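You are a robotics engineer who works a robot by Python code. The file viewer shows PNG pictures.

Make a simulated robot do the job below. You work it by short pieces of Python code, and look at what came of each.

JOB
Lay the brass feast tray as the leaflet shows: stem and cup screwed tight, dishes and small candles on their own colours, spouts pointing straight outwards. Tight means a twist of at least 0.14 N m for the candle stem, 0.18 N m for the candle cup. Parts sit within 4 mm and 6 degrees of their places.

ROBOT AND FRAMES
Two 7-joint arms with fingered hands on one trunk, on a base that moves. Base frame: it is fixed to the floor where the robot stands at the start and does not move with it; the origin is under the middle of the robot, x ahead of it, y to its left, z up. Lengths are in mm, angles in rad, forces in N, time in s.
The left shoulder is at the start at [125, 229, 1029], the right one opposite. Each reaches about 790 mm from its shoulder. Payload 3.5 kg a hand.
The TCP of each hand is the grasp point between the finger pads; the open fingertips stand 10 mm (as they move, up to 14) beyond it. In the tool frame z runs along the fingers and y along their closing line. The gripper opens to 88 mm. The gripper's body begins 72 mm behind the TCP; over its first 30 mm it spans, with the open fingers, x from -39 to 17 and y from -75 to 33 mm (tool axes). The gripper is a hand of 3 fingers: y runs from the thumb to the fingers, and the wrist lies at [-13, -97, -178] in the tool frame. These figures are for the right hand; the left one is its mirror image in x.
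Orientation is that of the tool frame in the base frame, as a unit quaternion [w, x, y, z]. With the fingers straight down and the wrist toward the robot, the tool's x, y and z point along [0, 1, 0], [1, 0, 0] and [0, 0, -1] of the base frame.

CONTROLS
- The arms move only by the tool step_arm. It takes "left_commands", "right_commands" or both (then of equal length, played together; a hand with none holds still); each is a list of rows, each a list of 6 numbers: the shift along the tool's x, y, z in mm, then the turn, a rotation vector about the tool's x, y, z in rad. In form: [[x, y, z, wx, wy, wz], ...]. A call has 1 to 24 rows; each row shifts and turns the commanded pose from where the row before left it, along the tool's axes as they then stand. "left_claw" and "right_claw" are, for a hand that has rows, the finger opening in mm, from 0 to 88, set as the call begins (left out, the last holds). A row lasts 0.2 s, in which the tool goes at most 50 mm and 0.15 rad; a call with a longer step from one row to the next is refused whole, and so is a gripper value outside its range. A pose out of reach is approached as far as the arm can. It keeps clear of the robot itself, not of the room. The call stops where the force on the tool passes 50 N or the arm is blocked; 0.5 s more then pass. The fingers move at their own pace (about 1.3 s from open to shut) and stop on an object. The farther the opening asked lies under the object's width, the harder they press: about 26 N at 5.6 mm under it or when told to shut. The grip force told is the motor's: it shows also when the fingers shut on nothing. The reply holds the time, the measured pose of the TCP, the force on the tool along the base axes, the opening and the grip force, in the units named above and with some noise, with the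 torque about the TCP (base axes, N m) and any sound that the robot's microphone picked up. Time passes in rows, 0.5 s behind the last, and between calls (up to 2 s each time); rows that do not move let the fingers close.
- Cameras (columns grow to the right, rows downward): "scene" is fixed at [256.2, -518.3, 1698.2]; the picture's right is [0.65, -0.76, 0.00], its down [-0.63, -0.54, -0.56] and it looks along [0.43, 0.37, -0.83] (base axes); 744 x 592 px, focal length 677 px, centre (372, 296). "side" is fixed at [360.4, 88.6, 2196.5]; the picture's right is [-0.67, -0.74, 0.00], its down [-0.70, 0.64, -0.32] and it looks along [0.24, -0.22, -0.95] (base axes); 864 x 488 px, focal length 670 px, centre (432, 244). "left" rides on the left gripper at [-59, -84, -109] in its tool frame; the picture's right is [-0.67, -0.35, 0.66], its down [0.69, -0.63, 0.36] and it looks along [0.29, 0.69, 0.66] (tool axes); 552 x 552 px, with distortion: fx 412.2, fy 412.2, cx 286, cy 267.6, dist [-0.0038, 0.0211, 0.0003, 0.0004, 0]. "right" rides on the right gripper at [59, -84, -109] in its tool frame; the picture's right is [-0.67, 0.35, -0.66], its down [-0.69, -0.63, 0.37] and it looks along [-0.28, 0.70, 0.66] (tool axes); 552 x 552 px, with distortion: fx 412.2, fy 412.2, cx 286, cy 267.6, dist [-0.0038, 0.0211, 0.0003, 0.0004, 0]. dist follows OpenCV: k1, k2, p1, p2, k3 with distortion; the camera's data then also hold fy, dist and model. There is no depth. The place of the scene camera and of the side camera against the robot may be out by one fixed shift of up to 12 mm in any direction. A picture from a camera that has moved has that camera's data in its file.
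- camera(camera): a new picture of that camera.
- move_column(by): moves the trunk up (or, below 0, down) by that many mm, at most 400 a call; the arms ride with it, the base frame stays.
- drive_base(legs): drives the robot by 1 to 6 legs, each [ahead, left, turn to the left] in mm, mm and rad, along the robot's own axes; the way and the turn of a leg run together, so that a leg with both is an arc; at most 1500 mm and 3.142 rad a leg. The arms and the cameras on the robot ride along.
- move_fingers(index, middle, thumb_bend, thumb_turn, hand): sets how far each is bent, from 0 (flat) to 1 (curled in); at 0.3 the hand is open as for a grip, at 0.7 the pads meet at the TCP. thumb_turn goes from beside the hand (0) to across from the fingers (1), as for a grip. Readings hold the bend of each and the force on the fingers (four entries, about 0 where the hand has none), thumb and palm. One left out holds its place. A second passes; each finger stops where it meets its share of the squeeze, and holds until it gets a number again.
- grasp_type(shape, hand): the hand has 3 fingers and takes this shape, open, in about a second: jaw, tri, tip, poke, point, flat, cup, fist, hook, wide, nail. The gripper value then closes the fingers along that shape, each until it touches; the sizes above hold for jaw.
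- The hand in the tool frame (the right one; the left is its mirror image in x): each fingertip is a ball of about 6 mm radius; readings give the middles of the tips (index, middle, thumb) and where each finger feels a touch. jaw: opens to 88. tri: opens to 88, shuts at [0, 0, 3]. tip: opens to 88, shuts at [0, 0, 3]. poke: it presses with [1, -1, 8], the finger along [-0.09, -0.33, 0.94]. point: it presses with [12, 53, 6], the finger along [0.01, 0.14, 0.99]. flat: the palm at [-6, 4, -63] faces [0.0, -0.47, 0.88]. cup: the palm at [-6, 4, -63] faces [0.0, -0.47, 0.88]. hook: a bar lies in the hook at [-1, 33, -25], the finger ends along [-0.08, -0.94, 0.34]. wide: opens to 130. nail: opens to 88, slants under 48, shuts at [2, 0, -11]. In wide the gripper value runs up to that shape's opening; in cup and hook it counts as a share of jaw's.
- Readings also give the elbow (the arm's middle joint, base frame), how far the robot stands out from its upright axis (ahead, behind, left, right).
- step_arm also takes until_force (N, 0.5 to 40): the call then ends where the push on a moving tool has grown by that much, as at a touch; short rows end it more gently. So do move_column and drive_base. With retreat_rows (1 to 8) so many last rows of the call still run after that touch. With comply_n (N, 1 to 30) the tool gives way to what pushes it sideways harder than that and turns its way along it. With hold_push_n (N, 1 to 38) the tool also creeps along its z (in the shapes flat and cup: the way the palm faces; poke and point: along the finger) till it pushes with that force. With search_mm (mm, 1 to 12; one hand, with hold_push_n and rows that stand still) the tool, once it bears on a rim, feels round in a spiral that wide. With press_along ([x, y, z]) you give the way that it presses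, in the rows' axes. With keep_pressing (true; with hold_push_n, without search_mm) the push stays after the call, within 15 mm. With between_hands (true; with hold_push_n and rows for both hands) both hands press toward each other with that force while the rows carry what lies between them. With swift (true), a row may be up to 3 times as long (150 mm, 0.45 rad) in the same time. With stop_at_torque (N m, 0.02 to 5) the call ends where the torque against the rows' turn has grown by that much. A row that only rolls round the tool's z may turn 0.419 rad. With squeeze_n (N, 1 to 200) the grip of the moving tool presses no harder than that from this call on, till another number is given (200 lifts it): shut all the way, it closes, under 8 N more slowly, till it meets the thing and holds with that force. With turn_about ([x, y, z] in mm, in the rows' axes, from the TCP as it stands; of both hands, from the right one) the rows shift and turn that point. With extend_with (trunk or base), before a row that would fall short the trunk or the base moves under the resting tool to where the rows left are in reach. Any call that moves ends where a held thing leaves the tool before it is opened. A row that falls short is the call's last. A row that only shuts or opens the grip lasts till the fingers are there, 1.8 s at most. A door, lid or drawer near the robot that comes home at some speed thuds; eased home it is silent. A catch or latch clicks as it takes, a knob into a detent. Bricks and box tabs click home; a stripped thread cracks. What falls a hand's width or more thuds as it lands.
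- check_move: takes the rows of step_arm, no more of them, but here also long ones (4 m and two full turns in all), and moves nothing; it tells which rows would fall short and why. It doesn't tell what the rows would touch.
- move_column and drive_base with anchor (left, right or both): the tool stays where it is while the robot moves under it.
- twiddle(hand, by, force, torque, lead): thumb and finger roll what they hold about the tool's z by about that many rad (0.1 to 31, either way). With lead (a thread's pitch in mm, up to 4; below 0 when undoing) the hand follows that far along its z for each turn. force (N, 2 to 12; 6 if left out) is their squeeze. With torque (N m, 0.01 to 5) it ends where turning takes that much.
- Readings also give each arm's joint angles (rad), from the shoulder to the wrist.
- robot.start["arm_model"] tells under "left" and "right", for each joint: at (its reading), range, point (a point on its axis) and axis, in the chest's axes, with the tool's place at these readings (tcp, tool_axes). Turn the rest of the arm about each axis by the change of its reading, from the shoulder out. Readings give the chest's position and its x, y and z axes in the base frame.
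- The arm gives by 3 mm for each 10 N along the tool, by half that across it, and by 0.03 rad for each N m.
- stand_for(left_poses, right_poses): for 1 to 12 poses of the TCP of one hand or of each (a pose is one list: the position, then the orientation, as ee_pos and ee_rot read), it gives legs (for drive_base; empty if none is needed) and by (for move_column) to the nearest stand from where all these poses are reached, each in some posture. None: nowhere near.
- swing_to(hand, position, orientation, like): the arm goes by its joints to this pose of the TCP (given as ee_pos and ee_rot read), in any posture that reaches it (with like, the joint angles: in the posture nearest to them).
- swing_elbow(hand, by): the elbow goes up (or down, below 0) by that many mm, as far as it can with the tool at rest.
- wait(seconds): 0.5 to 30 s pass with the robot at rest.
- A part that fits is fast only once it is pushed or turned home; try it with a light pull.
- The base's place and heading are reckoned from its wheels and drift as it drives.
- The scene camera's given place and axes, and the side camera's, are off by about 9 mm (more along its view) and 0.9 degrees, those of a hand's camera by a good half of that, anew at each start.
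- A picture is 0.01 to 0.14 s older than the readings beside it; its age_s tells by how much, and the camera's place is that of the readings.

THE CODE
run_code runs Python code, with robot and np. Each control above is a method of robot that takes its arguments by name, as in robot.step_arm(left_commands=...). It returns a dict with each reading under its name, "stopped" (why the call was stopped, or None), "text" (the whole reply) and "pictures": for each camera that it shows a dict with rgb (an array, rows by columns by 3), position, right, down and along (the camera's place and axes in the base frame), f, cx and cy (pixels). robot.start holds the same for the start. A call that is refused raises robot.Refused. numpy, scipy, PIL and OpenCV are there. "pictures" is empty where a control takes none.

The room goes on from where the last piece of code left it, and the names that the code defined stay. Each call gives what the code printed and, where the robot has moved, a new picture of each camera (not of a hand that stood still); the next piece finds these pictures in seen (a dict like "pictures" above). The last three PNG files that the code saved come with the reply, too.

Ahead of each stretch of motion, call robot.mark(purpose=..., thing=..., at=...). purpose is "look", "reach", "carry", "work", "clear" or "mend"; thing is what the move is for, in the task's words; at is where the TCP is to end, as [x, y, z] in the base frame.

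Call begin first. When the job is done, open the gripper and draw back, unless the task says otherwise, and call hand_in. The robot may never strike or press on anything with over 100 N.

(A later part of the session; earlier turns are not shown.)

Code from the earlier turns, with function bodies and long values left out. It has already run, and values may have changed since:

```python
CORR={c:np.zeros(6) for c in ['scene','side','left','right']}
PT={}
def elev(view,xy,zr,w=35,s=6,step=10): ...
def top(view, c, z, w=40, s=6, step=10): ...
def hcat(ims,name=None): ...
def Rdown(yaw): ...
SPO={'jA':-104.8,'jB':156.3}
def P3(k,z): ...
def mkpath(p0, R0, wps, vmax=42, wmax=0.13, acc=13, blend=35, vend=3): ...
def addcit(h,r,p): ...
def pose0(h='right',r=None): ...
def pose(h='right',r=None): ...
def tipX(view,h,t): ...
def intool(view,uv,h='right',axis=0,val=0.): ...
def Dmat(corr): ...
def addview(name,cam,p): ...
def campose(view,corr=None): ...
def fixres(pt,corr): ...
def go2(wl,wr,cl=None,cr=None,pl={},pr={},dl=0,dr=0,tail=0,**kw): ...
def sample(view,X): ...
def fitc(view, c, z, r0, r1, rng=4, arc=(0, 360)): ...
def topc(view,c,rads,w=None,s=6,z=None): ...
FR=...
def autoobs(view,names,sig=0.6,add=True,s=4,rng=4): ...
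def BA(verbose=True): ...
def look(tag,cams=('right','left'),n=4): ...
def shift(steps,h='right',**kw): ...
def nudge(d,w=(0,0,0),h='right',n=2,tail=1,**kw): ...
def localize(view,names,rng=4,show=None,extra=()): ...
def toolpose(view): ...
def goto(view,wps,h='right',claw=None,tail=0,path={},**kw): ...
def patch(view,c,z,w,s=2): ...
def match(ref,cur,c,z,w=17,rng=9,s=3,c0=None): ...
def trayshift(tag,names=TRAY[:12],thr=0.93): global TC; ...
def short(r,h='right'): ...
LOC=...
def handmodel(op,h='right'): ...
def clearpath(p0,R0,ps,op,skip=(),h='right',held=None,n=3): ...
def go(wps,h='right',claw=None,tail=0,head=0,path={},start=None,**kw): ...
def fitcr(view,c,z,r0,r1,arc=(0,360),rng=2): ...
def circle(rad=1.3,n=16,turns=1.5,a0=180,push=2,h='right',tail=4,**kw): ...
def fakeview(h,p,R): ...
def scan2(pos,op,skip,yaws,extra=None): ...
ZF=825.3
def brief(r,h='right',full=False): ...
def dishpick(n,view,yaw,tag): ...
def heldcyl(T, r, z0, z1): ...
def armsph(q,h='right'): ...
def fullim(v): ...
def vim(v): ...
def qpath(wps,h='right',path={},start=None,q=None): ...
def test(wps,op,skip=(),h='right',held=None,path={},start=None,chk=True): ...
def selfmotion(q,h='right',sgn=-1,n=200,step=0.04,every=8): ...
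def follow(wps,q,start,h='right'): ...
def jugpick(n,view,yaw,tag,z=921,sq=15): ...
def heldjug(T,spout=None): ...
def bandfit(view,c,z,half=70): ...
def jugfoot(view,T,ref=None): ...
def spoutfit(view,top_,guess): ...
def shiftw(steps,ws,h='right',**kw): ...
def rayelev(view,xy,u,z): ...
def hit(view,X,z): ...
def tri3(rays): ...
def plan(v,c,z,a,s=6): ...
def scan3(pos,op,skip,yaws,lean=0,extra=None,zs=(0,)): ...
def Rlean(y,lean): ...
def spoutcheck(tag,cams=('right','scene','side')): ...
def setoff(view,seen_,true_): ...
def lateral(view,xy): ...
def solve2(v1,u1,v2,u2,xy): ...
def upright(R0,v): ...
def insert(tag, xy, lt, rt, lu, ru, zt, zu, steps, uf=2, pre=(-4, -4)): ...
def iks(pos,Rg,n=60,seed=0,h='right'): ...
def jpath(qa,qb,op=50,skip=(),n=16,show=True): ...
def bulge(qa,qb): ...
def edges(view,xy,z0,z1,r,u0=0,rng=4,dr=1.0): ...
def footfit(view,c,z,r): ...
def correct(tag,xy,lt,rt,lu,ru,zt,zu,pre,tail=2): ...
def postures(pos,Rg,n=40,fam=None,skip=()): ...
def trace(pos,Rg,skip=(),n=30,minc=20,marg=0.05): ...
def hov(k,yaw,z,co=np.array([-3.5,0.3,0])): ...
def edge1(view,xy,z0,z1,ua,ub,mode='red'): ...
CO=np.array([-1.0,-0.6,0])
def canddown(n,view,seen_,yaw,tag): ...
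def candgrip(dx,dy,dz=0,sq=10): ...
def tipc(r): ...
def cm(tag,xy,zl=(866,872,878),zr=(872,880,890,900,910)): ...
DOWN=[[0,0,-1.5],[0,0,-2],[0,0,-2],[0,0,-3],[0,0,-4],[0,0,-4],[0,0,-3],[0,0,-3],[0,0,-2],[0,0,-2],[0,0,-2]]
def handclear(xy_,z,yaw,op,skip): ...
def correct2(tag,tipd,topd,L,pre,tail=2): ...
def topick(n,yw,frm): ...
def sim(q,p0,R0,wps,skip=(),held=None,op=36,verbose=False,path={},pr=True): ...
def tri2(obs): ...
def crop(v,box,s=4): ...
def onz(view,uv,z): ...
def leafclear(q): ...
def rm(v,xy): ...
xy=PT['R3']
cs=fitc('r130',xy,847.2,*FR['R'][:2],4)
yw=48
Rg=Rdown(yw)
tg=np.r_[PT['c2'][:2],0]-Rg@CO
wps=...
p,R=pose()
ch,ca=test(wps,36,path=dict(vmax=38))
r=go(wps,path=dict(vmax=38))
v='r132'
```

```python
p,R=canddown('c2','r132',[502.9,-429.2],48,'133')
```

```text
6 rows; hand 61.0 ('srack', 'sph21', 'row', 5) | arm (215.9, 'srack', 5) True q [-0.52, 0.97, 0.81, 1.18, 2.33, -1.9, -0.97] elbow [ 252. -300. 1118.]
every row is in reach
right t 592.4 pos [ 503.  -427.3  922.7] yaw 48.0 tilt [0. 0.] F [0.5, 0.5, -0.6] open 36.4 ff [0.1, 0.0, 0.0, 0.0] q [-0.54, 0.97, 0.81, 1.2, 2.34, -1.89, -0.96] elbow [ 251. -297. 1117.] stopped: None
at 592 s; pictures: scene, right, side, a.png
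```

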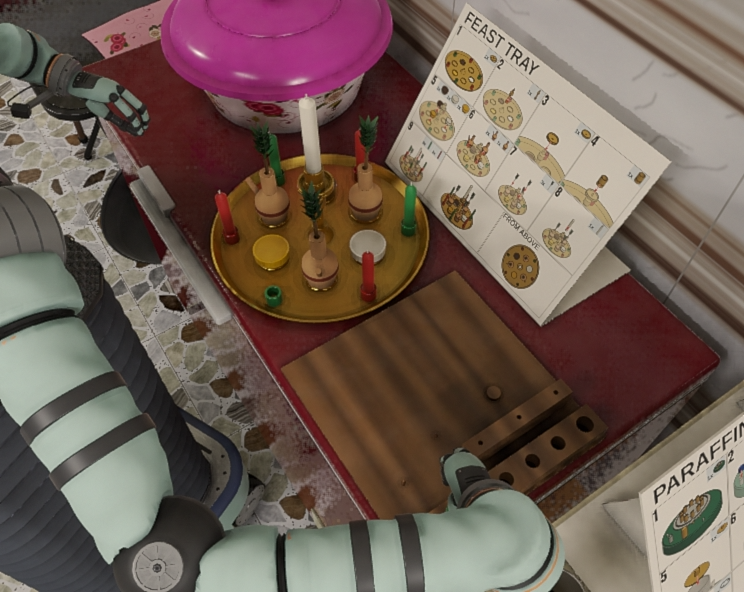

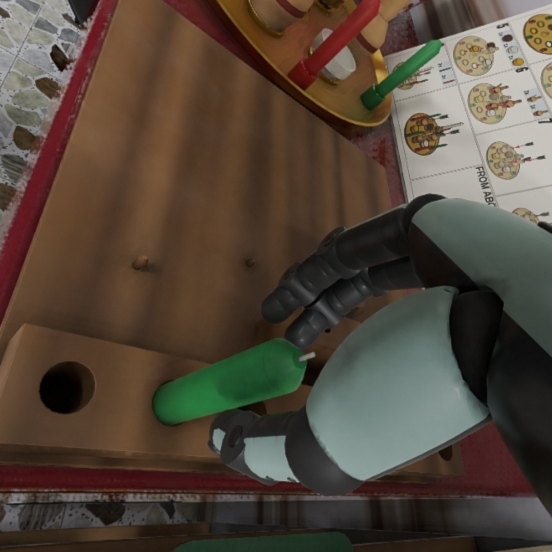

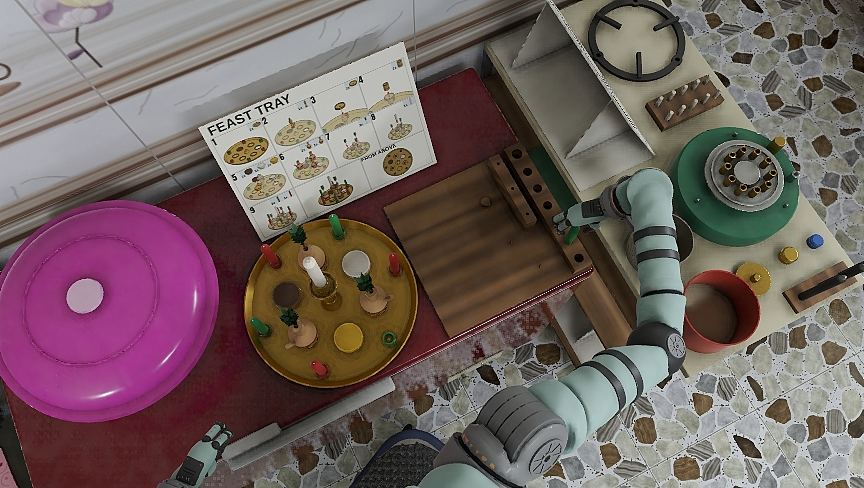

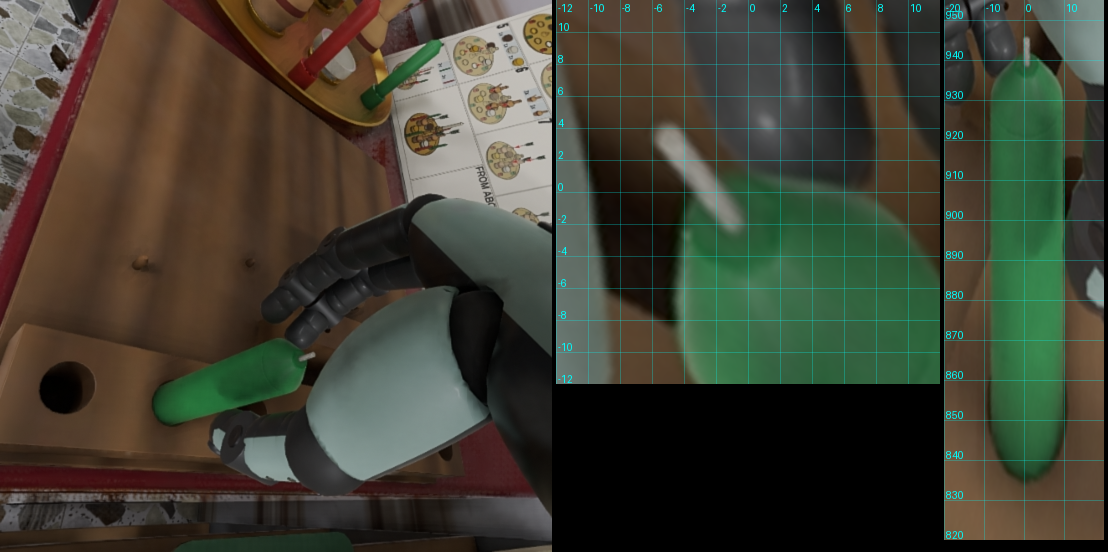

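```python
r,cc=candgrip(-0.8,-1.3,0)
ff=r['right_finger forces']; assert ff[4]>3 and ff[0]+ff[1]>3
robot.mark(purpose='carry',thing='green small candle',at=[599,-12,951])
r=shift([[0,0,3]]+[[0,0,6]]*6,until_force=5); cc=tipc(r); assert not r['stopped']
co=np.r_[cc,0]; HB=np.array([[co[0],co[1],z,9] for z in range(-10,93,8)])
p,R=pose(); t,Rg=hov('G3',58,951,co)
wps=[(p+[2,25,12],None,20),(np.array([560,-200,970]),Rdown(54),80),(np.array([585,-60,967]),Rg,40),(np.r_[t[:2],965],Rg,10),(t,Rg)]
ps=mkpath(p,R,wps); print(clearpath(p,R,ps[:-4],9,('c2',),'right',HB))
ch,ca=test(wps,9,skip=('c2',),held=HB,path=dict(vmax=38,vend=2)); assert ch>6 and ca>30
r=go(wps,path=dict(vmax=38,vend=2),tail=1); cc=tipc(r)
look('134',['right','left']); xy=PT['G3']; localize('l134',['G3'],rng=6)
cs=fitc('r134',xy,847.2,*FR['G'][:2],4); print(cs)
cm('134',xy,zl=(868,880,900,920))
hcat([elev('l134',xy,(820,970),w=25,s=5,step=10),elev('r134',xy,(800,970),w=25,s=5,step=10),topc('r134',cs,[9.5,13],w=20,s=12)],'a.png')
```

```text
right t 594.8 pos [ 503.8 -428.1  923.1] yaw 47.8 tilt [0.1 0. ] F [0.18, 0.01, 0.69] open 12.3 ff [3.3, 2.9, 5.9, 0.1] q [-0.54, 0.97, 0.81, 1.2, 2.34, -1.89, -0.96] elbow [ 251. -297. 1117.] stopped: None
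   > right_touch: [[3.0, 9.9, 2.9], [-7.4, 8.3, 2.5], [0.6, -6.8, 3.5]]
tips [[5.2, 13.0], [-9.7, 12.5], [1.4, -11.3]] centre [-1.6  2. ] [0.6 1.  1.3]
right t 597.0 pos [ 505.4 -429.2  962.1] yaw 47.8 tilt [0. 0.] F [0.1, -0.2, -0.2] open 13.3 ff [2.9, 3.3, 5.8, 0.1] q [-0.61, 1.02, 0.86, 1.26, 2.42, -1.91, -0.89] elbow [ 243. -305. 1142.] stopped: None
   > right_touch: [[2.1, 10.4, 2.8], [-6.8, 7.9, 2.9], [-1.1, -6.8, 1.6]]
centre [-1.8  2.6] [0.2 0.3 0.4]
(np.float64(35.1), 's3', 'sph14', 'row', 10)
16 rows; hand 8.7 ('G3', 'held', 'row', 15) | arm (91.3, 's3', 15) True q [-0.17, 0.95, 0.02, 2.36, 1.56, -1.44, 0.15] elbow [ 335. -276. 1067.]
every row is in reach
right t 601.1 pos [590.7 -13.5 950.8] yaw 58.3 tilt [ 0.1 -0.1] F [0.1, -0.5, -0.4] open 11.4 ff [4.4, 4.8, 8.3, 0.1] q [-0.2, 0.92, 0.06, 2.38, 1.57, -1.48, 0.14] elbow [ 328. -273. 1063.] stopped: None
   > right_touch: [[3.0, 8.9, 3.0], [-8.5, 9.3, 3.0], [-0.4, -7.2, 1.7]]
centre [-2.1  2.1] [-0. -0. -0.]
loc l134 [1.5 0.1 0.2] [-0.02, -0.03, 0.09] res px [0.2]
[598.8 -12.4 847.2]
lat [-1.  -0.1] [ 0.3 -0.9]
L candle [(868, [3.9, 7.6]), (880, [3.9, 7.6]), (900, [3.9, 7.6]), (920, [3.9, 9.6])]
L right edge [(866, 11.3), (880, 10.0), (890, 9.5), (905, 11.9), (920, 11.9), (930, 11.9)]
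L socket [(830, [0.7, 13.3]), (838, [-0.5, 12.2])]
R candle [(872, [-1.1, 9.7]), (880, [-1.2, 9.7]), (890, [-1.4, 9.7]), (900, [-1.4, 9.7]), (910, [-1.5, 9.6])]
R socket [(836, [-0.3, 13.4]), (840, [0.1, 13.1]), (844, [0.1, 12.9])]
at 601 s; pictures: scene, right, side, a.png
```

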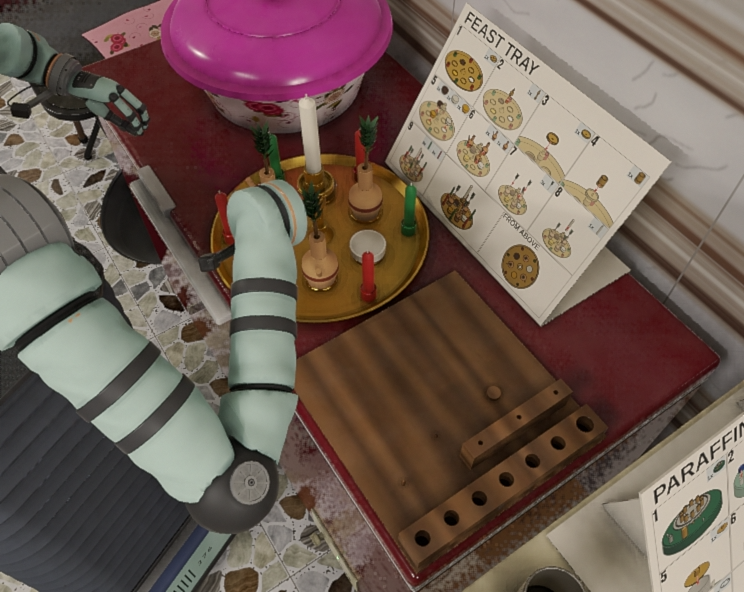

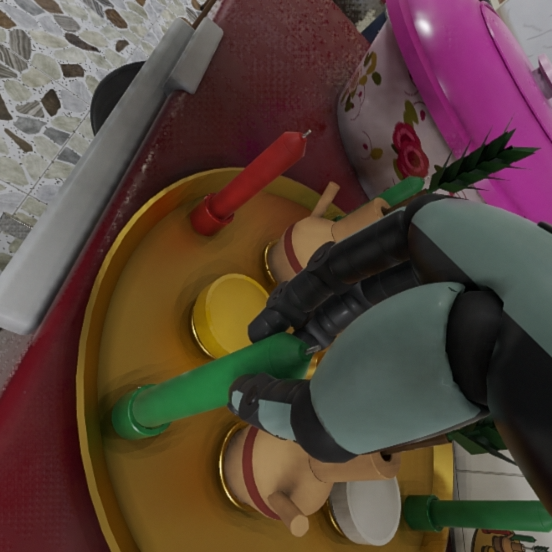

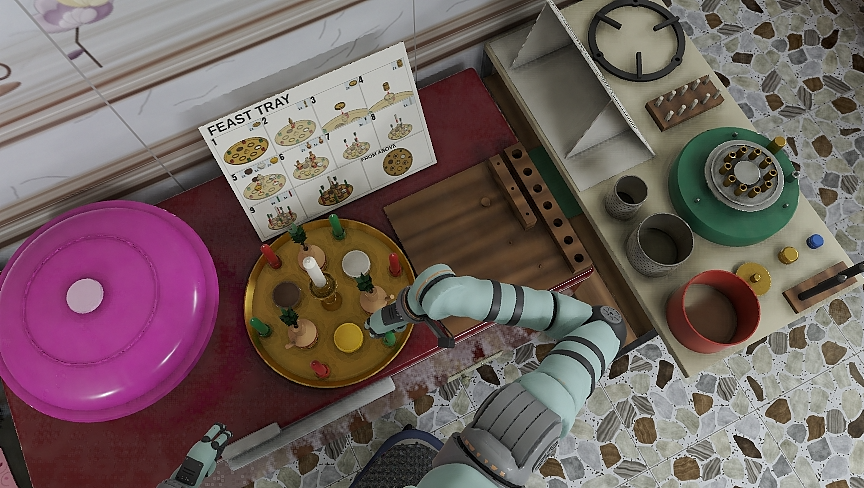

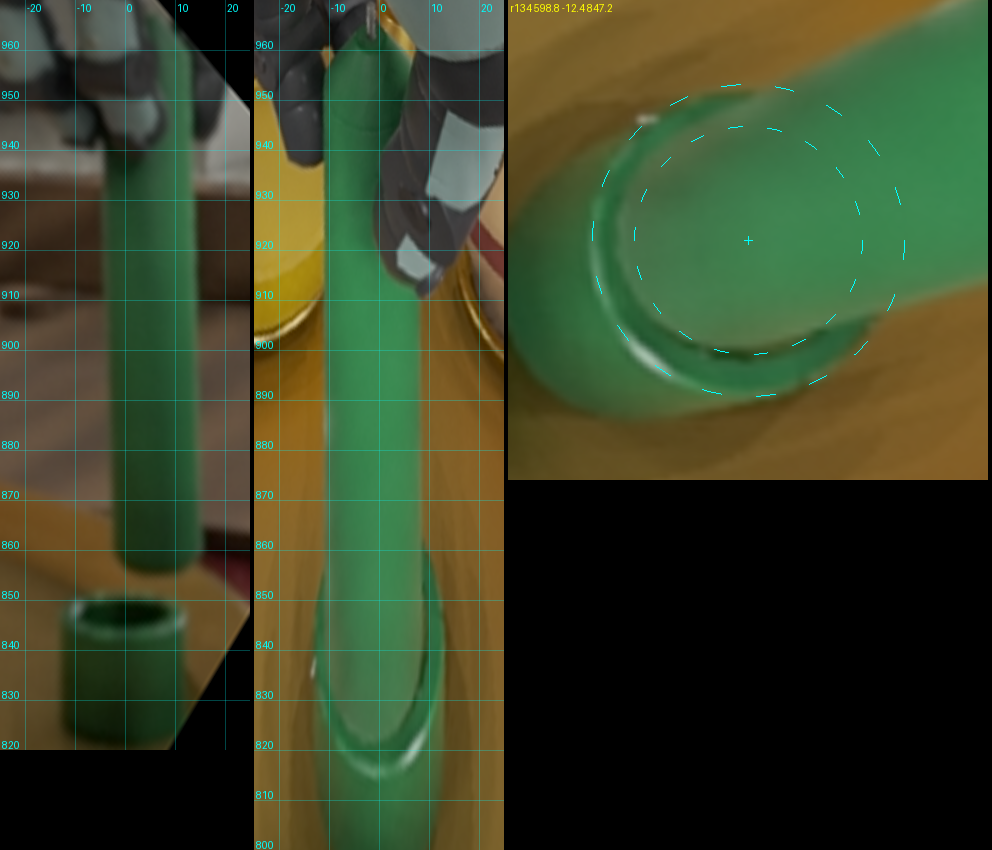

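```python
L=[(z,[float(x) for x in edges('l134',xy,z-3,z+3,8.7,u0=5.5)[:2]]) for z in(864,872,880,900,920,930)]; print(L)
print([[float(x) for x in edges('l134',xy,z-3,z+3,12.3,rng=2,dr=.5)[:2]] for z in(828,834,840)])
a=np.polyfit([l[0] for l in L],[l[1][0] for l in L],1); lt,lu=np.polyval(a,[857,920])+0.5; print(lt,lu)
assert 5<lt<9 and 3<lu<8
p,R=toolpose('r134')
r=correct('134',xy,lt,-1.1,lu,-1.65,857,920,(-1.5,-2,-2.5))
look('135',['right','left']); CORR['v_l135']=CORR['v_l134'].copy()
cm('135',xy,zl=(860,868,880,900,920))
cs=fitc('r135',xy,847.2,*FR['G'][:2],4); print(cs)
hcat([elev('l135',xy,(820,900),w=20,s=8,step=5),elev('r135',xy,(810,890),w=20,s=8,step=5),topc('r135',cs,[9.5,13],w=20,s=14)],'a.png')
```

```text
[(864, [6.9, 9.0]), (872, [5.8, 8.2]), (880, [5.7, 8.2]), (900, [5.2, 8.2]), (920, [4.8, 9.6]), (930, [5.4, 8.8])]
[[0.1, 12.7], [-0.5, 12.1], [-0.5, 12.1]]
6.91663259617172 5.594815090131949
tip [-6.8 -1.3] top [-5.6 -0.3] tilt [-1.1 -0.9] at tcp [-5.   0.2]
right t 602.2 pos [597.1 -12.5 944.6] yaw 58.4 tilt [0.7 1. ] F [-0.22, 0.17, -0.08] open 11.4 ff [4.4, 4.9, 8.3, 0.0] q [-0.2, 0.89, 0.05, 2.36, 1.56, -1.46, 0.1] elbow [ 327. -268. 1052.] stopped: None
   > right_touch: [[3.4, 9.8, 3.0], [-7.4, 9.0, 2.9], [-1.1, -7.5, 1.9]]
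lat [-1.  -0.1] [ 0.4 -0.9]
L candle [(860, [-0.9, 8.1]), (868, [-1.1, 8.2]), (880, [-1.1, 8.3]), (900, [-0.7, 8.8]), (920, [-1.4, 9.6])]
L right edge [(866, 8.6), (880, 7.3), (890, 8.3), (905, 8.1), (920, 8.0), (930, 7.8)]
L socket [(830, [0.5, 13.2]), (838, [-0.5, 12.2])]
R candle [(872, [-0.9, 9.0]), (880, [-0.9, 8.9]), (890, [-0.9, 9.1]), (900, [-0.7, 9.1]), (910, [-0.6, 9.1])]
R socket [(836, [-1.1, 13.1]), (840, [-1.0, 13.1]), (844, [-0.9, 13.0])]
[599.3 -11.3 847.2]
at 602 s; pictures: scene, right, side, a.png
```

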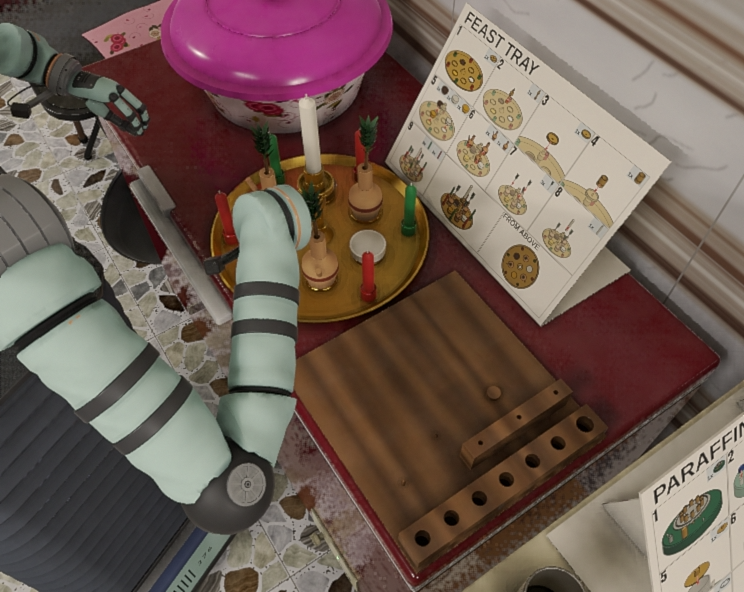

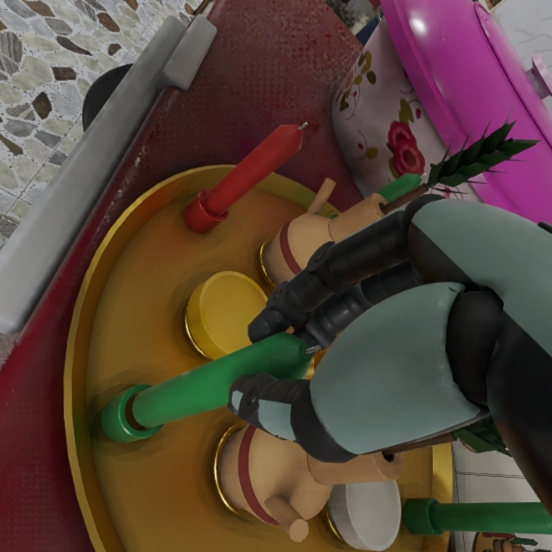

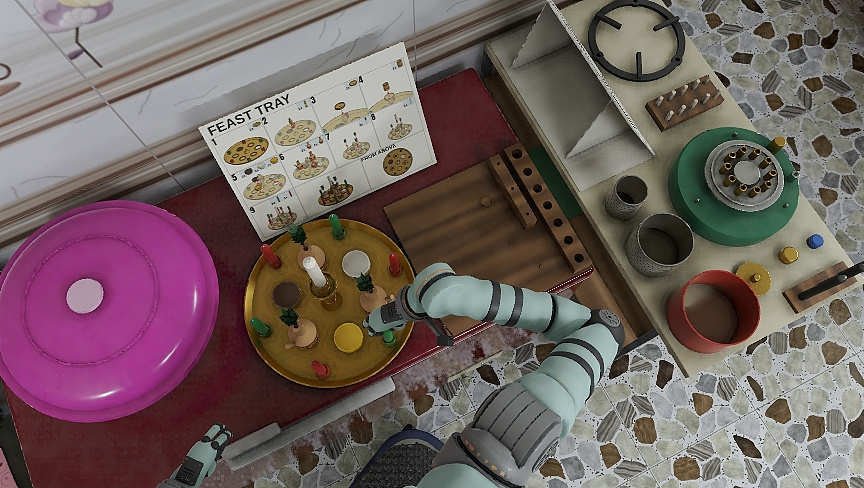

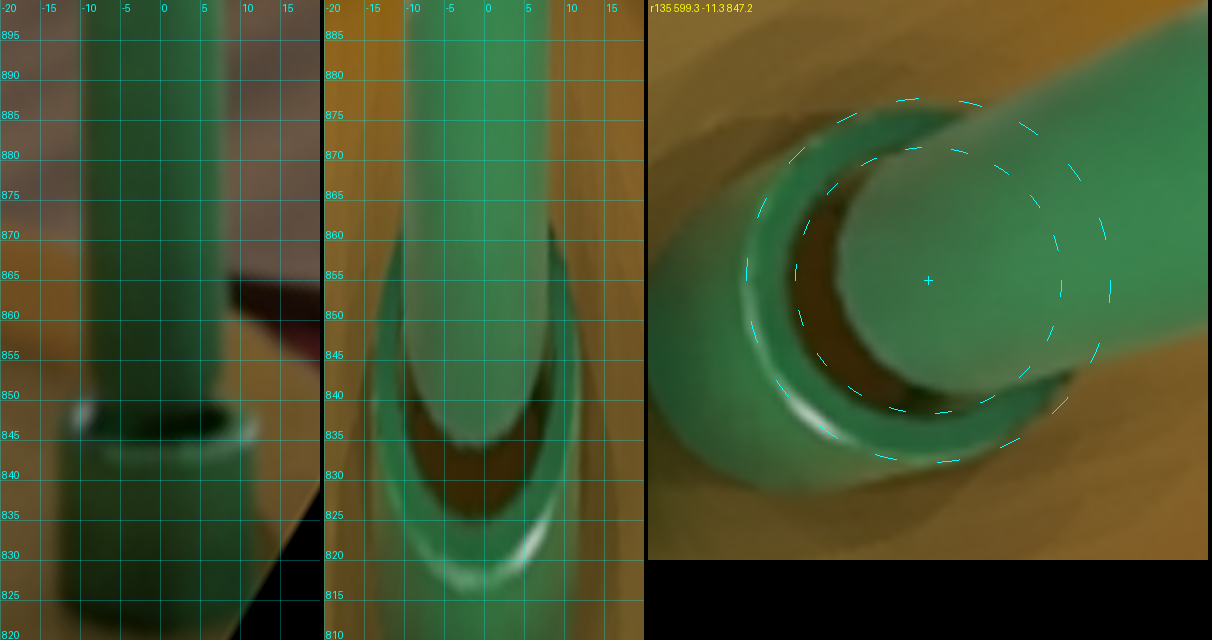

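```python
r=shift([[-0.6,-0.15,-1]]+[list(d) for d in DOWN]+[[0,0,-1.5]],until_force=2.5)
look('136',['right','left']); CORR['v_l136']=CORR['v_l134'].copy()
hcat([elev('l136',xy,(820,950),w=20,s=5,step=5),elev('r136',xy,(810,950),w=20,s=5,step=5),top('r136',xy,847.2,20,14,5)],'a.png')
LOC['c2']=P3('G3',ZF)
```

```text
right t 605.2 pos [597.2 -14.8 918.6] yaw 58.5 tilt [0.6 0.8] F [-0.5, -0.1, 0.4] open 12.0 ff [4.6, 4.9, 8.6, 0.0] q [-0.22, 0.82, 0.02, 2.3, 1.5, -1.44, 0.01] elbow [ 312. -252. 1039.] stopped: stopped in row 13 (right hand): the force on the tool changed by as much as was asked; the commanded pose now lies on the row's line, as far along as the tool got
   > right_touch: [[2.7, 8.9, 3.5], [-8.9, 9.4, 3.5], [-1.0, -7.4, 2.2]]
at 605 s; pictures: scene, right, side, a.png
```

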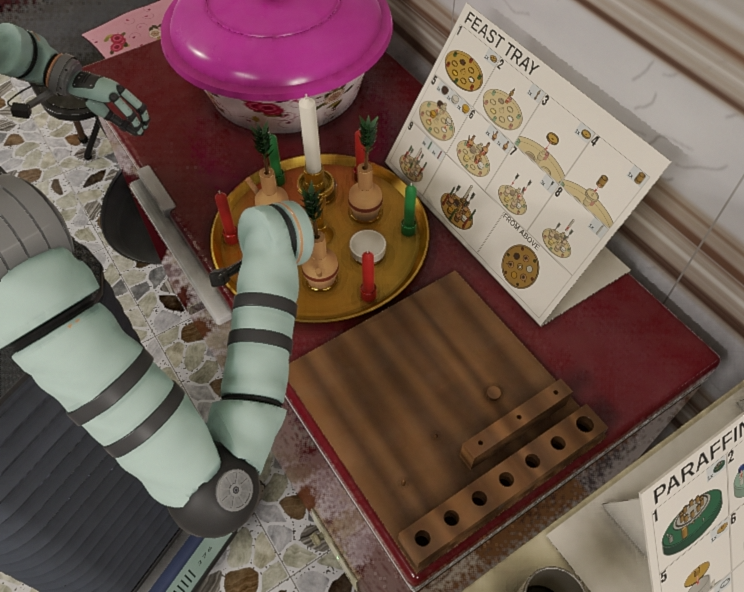

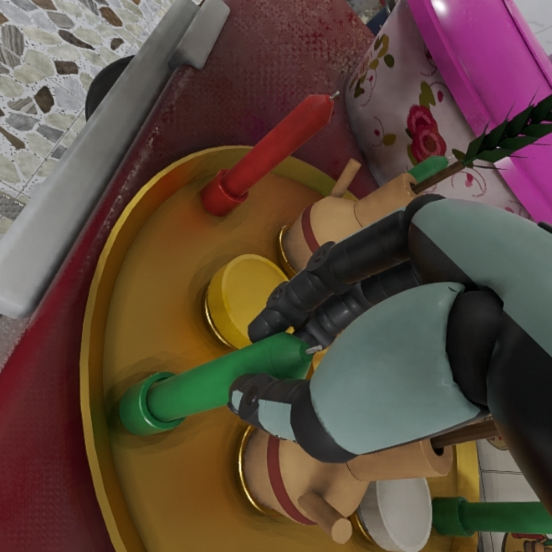

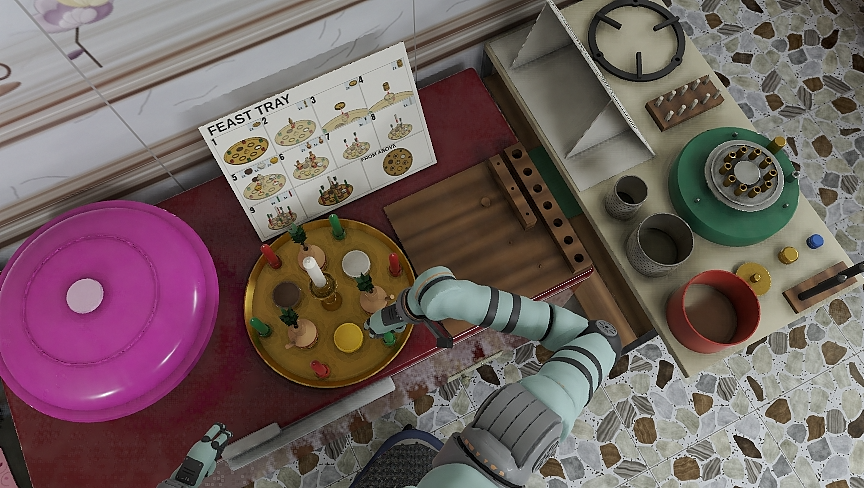

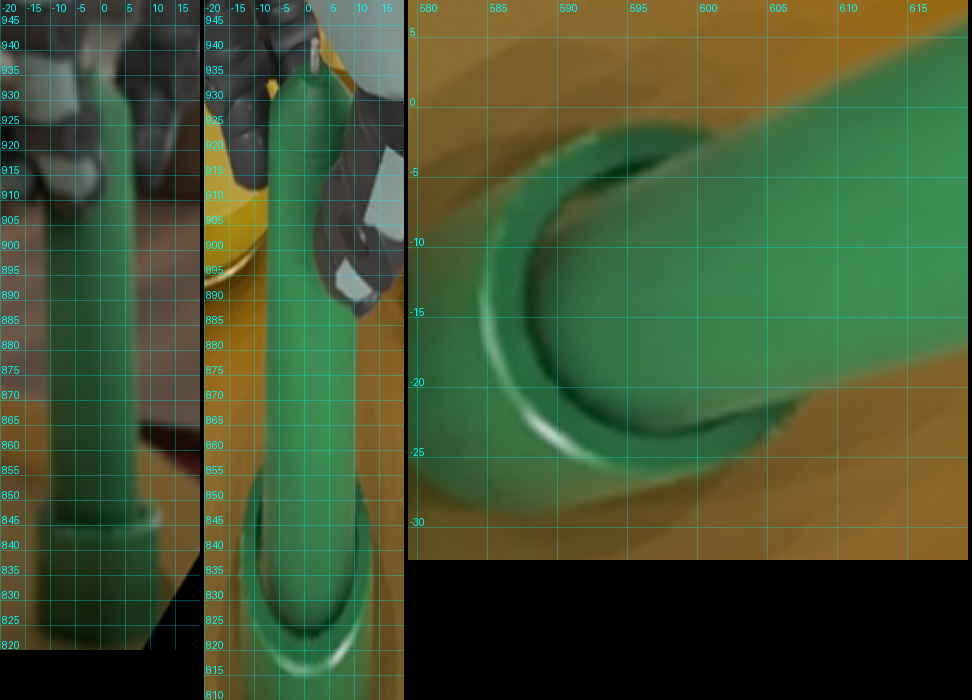

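```python
p,R=pose(); end=np.array([490,-320,1010.])
wps=[(np.array([575,-70,976]),Rdown(58),30),(end,Rdown(58))]
ch,ca=test([(p+[0,0,54],None,3)]+wps,36,skip=('c2',)); assert ch>12 and ca>30
robot.mark(purpose='clear',thing='green small candle',at=end.tolist())
r=robot.step_arm(right_commands=[[0]*6]*2,right_claw=36); brief(r); assert r['right_opening']>28
p,R=pose(); r=go([(p+[0,0,54],None)],path=dict(vend=10))
ch,ca=test(wps,36); assert ch>12 and ca>30
r=go(wps,claw=60)
look('140',['right','left','scene','side'],n=6)
hcat([crop('sc140',(190,80,450,340),3),crop('sd140',(230,200,440,400),4)],'a.png')
hcat([vim('l140'),vim('r140')],'b.png')
```

```text
13 rows; hand 29.9 ('s3', 'sph36', 'row', 1) | arm (79.2, 's3', 0) True q [-0.84, 0.95, 0.94, 1.8, 2.49, -1.84, -0.72] elbow [ 187. -296. 1162.]
every row is in reach
right t 606.8 pos [597.  -14.8 918.5] yaw 58.5 tilt [0.6 0.8] F [0.09, -0.11, 0.36] open 33.8 ff [0.0, 0.0, 0.0, 0.1] q [-0.22, 0.82, 0.02, 2.3, 1.5, -1.44, 0.01] elbow [ 312. -252. 1039.] stopped: None
right t 608.1 pos [595.9 -15.2 973.6] yaw 58.4 tilt [0.7 0.9] F [-0.1, -0.7, 0.0] open 33.8 ff [0.0, 0.1, 0.0, 0.0] q [-0.18, 0.95, 0.11, 2.4, 1.64, -1.49, 0.17] elbow [ 338. -278. 1070.] stopped: None
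12 rows; hand 24.2 ('c2', 'sph10', 'row', 1) | arm (111.6, 's3', 0) True q [-0.83, 0.95, 0.95, 1.8, 2.49, -1.84, -0.71] elbow [ 187. -296. 1161.]
every row is in reach
right t 611.5 pos [ 491.1 -315.8 1008.2] yaw 57.9 tilt [0.3 0.1] F [0.4, -0.2, 0.5] open 60.4 ff [0.0, 0.1, 0.0, 0.0] q [-0.82, 0.93, 0.95, 1.82, 2.48, -1.85, -0.7] elbow [ 189. -292. 1156.] stopped: None
at 612 s; pictures: scene, right, side, a.png, b.png
```

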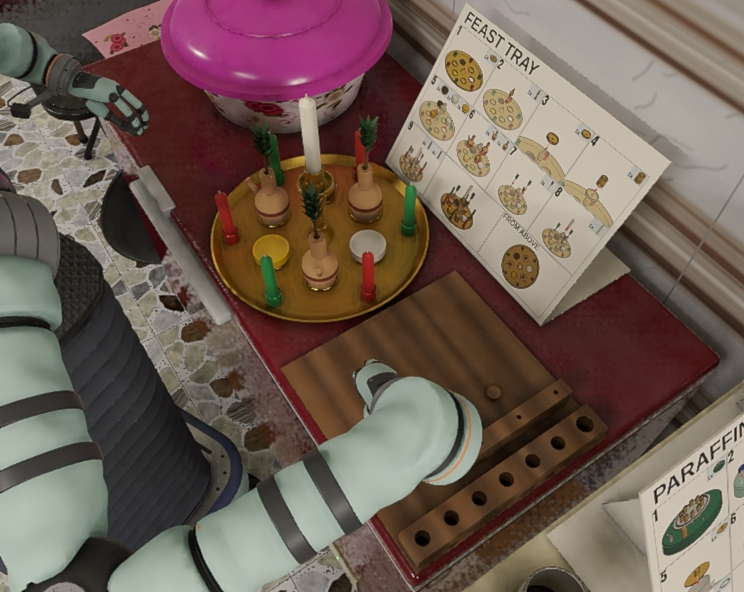

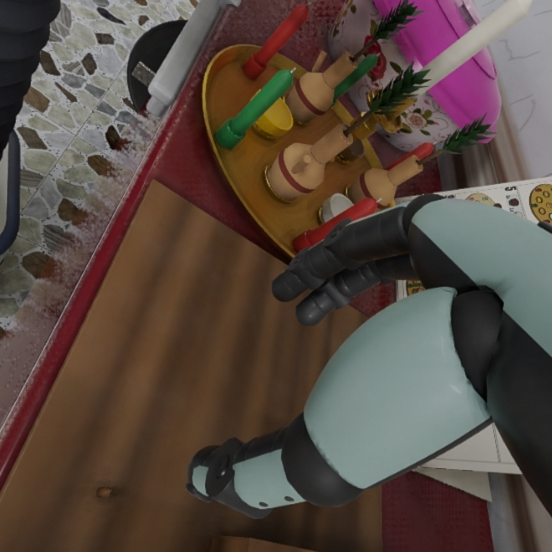

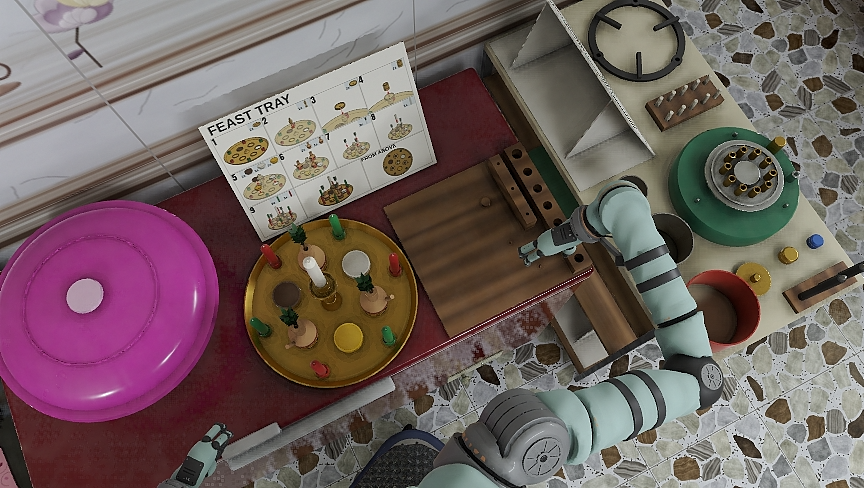

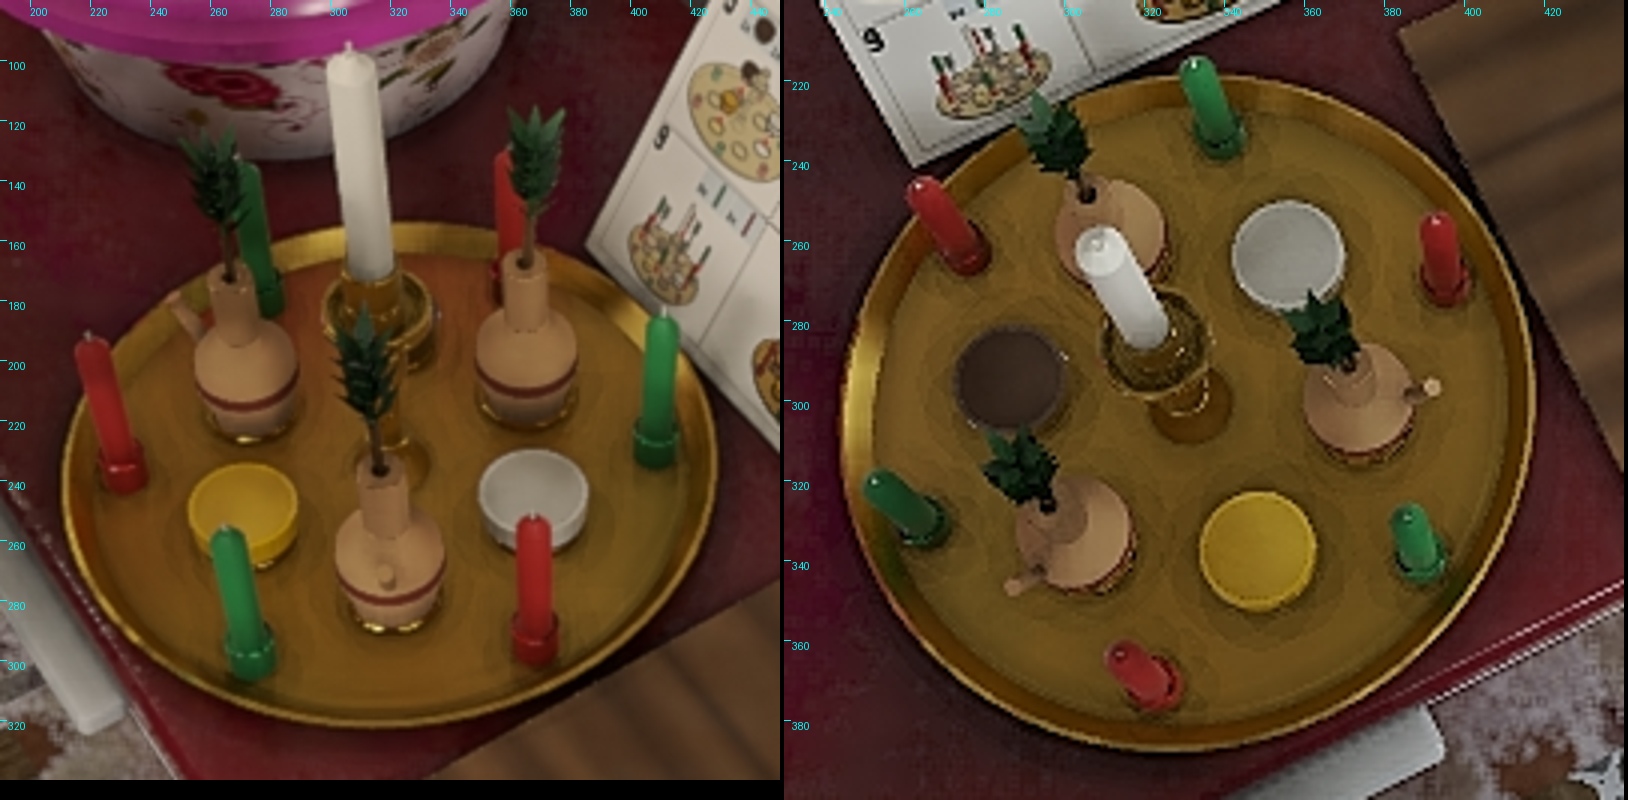

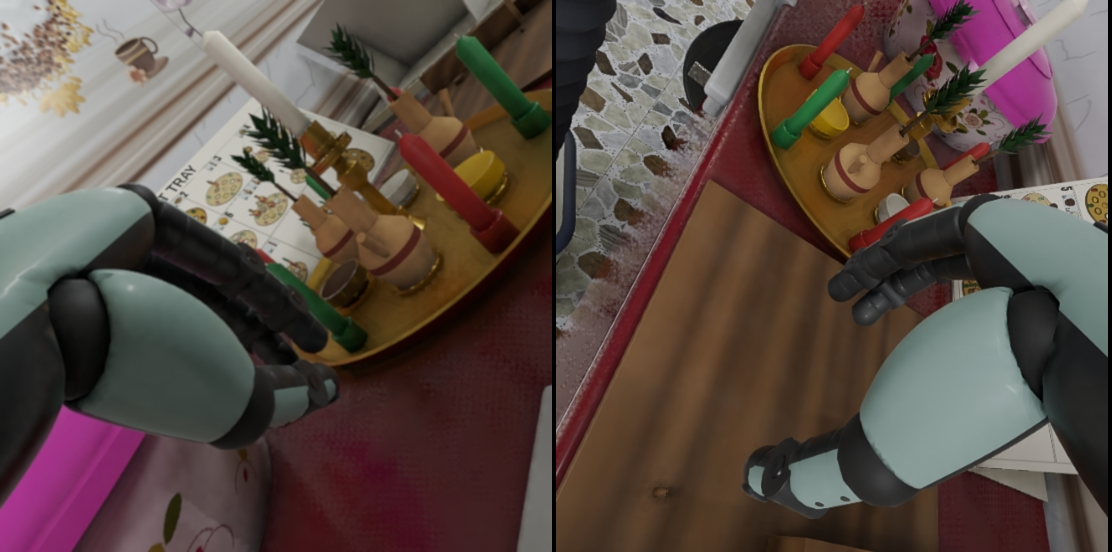

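```python
CORR['v_l140']=CORR['v_l134'].copy()
print({k:np.round(v,1).tolist() for k,v in LOC.items()}, SPO)
ims=[]
for k in('s1','s2','s3'):
    for v in('l140','sc140','r140'):
        ims.append(elev(v,LOC[k],(880,1045),w=24,s=4,step=10))
hcat(ims,'a.png')
ims=[]
for k in('R1','G1','G2','R2','G3','R3'):
    for v in('sc140','sd140'):
        ims.append(elev(v,PT[k],(815,955),w=18,s=4,step=10))
hcat(ims,'b.png')
```

```text
{'pan': [741.0, 24.3, 942.0], 'cup': [741.0, 24.3, 946.5], 'dB': [805.5, 87.2, 825.3], 'dW': [763.2, -63.3, 825.3], 'dY': [654.3, 48.1, 825.3], 'jA': [676.3, -39.8, 825.3], 'jB': [718.1, 111.4, 825.3], 'jP': [828.0, -0.2, 825.3], 's1': [828.3, 0.8, 889.0], 's2': [718.9, 111.1, 889.0], 's3': [676.3, -39.8, 889.0], 'big': [741.0, 24.3, 960.0], 'c1': [638.1, 129.9, 825.3], 'c2': [599.3, -12.4, 825.3], 'c3': [701.5, -117.5, 825.3], 'c4': [844.1, -80.8, 825.3], 'c5': [883.2, 61.0, 825.3], 'c6': [780.2, 166.1, 825.3], 'stem': [741.0, 24.3, 841.0]} {'jA': -136, 'jB': 105.5}
at 612 s; pictures: a.png, b.png
```

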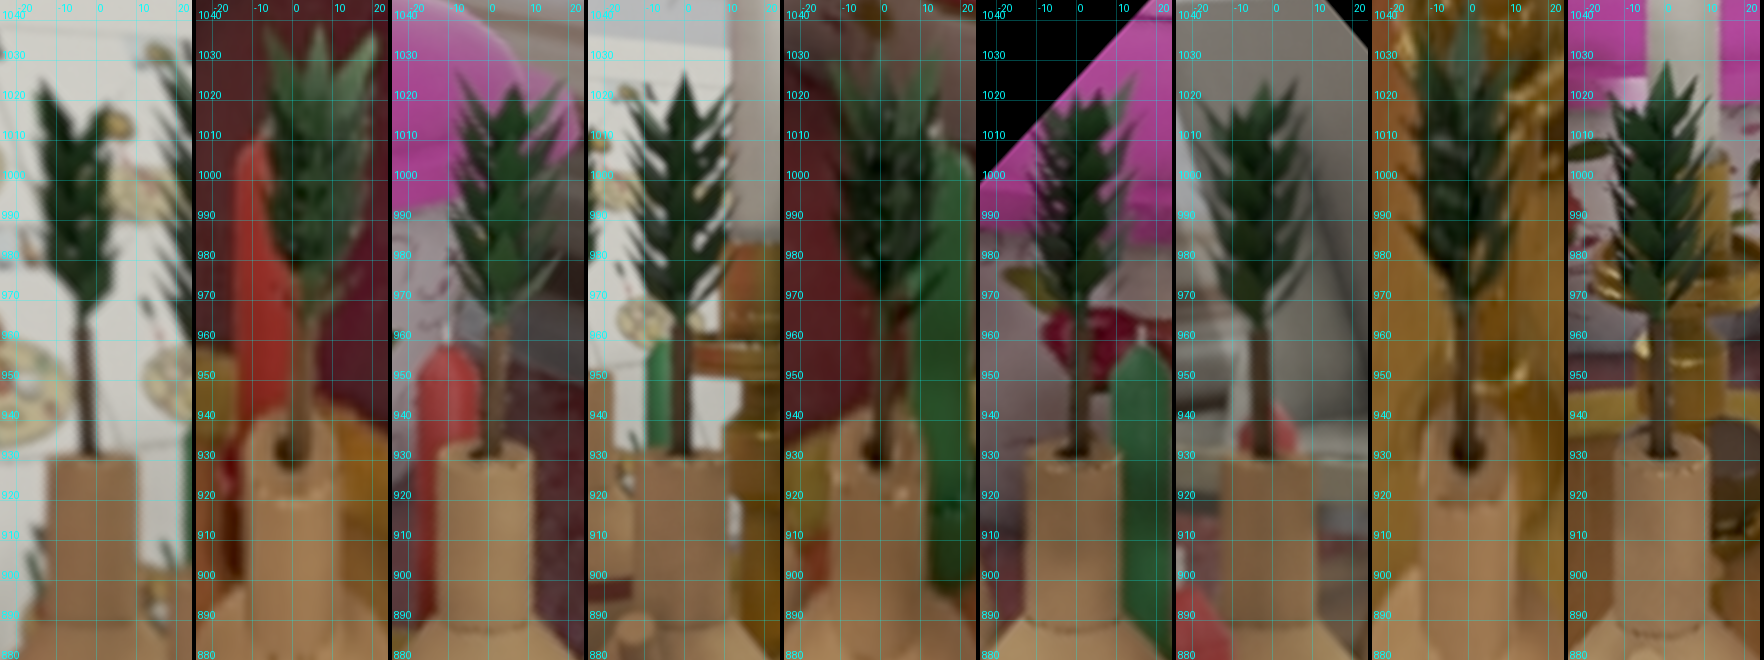

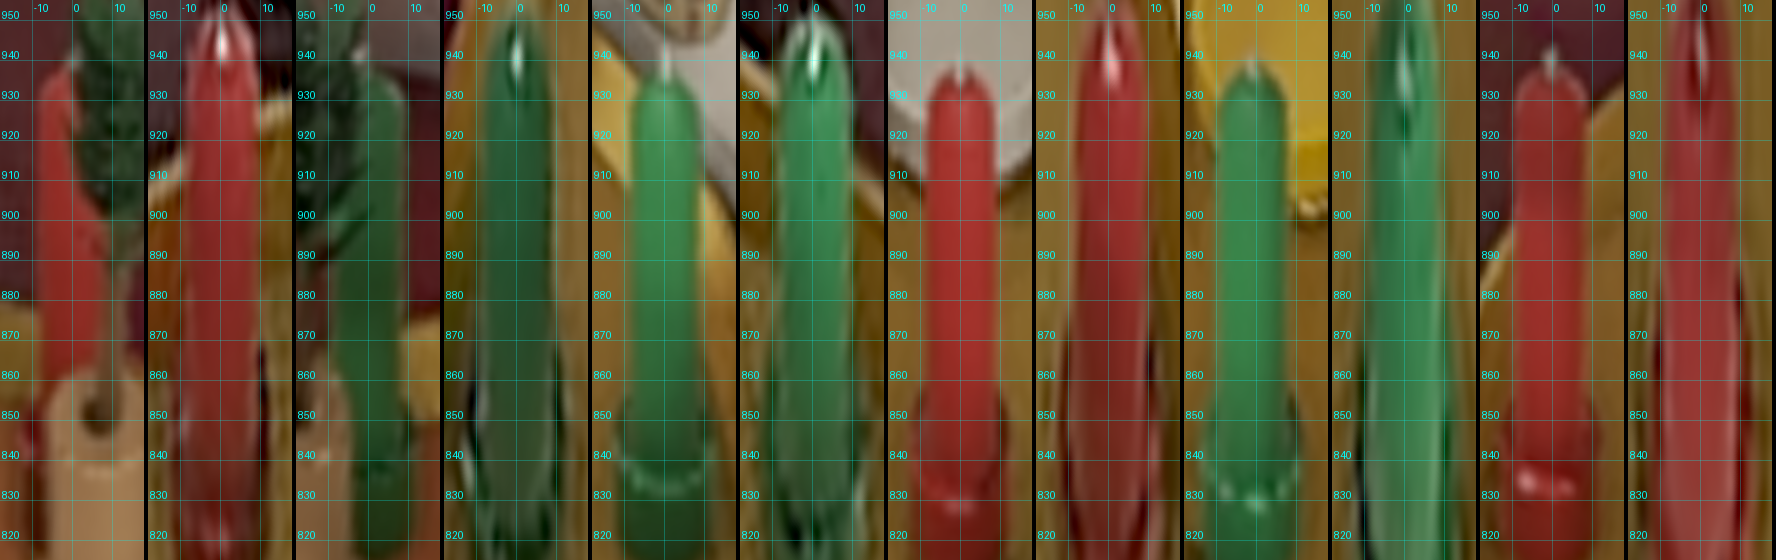

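```python
for v,k in(('r119','G2'),('r120','G2'),('r124','R2'),('r125','R2')):
    cs=fitc(v,PT[k],847.2,*FR[k[0]][:2],4) if not np.any(CORR.get('v_'+v,0)) else None
    if cs is not None: setoff(v,cs,PT[k])
vs=['r119','r121','r124','r126','l140','l104','sc140']
ims=[elev(v,LOC['s1'],(880,1040),w=20,s=6,step=5) for v in vs]
hcat(ims,'a.png')
for v in vs:
    print(v,lateral(v,LOC['s1']).round(2).tolist(),'neck',[float(edges(v,LOC['s1'],z-3,z+3,12,rng=4)[0]) for z in(900,910,918)],'stem',[float(edges(v,LOC['s1'],z-2,z+2,2.6,u0=0,rng=6,dr=.5)[0]) for z in(938,946,954,961)])
```

```text
r119 [0.76, -0.65] neck [0.1, 0.2, 0.2] stem [2.1, 5.4, -5.7, -1.2]
r121 [0.74, -0.67] neck [0.6, 0.6, 0.6] stem [2.5, -2.1, -1.8, -1.6]
r124 [0.43, -0.9] neck [-0.2, -0.3, -0.3] stem [5.9, 1.4, 1.7, 2.0]
r126 [0.42, -0.91] neck [0.1, 0.1, 0.1] stem [1.5, 1.8, 1.9, 2.6]
l140 [-0.81, -0.58] neck [-4.0, -2.3, -0.8] stem [-2.0, -2.6, -2.9, -3.3]
l104 [-0.81, -0.58] neck [-2.0, -1.6, -0.2] stem [-1.4, -1.8, -2.1, -2.6]
sc140 [0.68, -0.74] neck [0.4, -0.2, -0.1] stem [1.8, 2.0, 3.6, 3.8]
at 612 s; pictures: a.png
```

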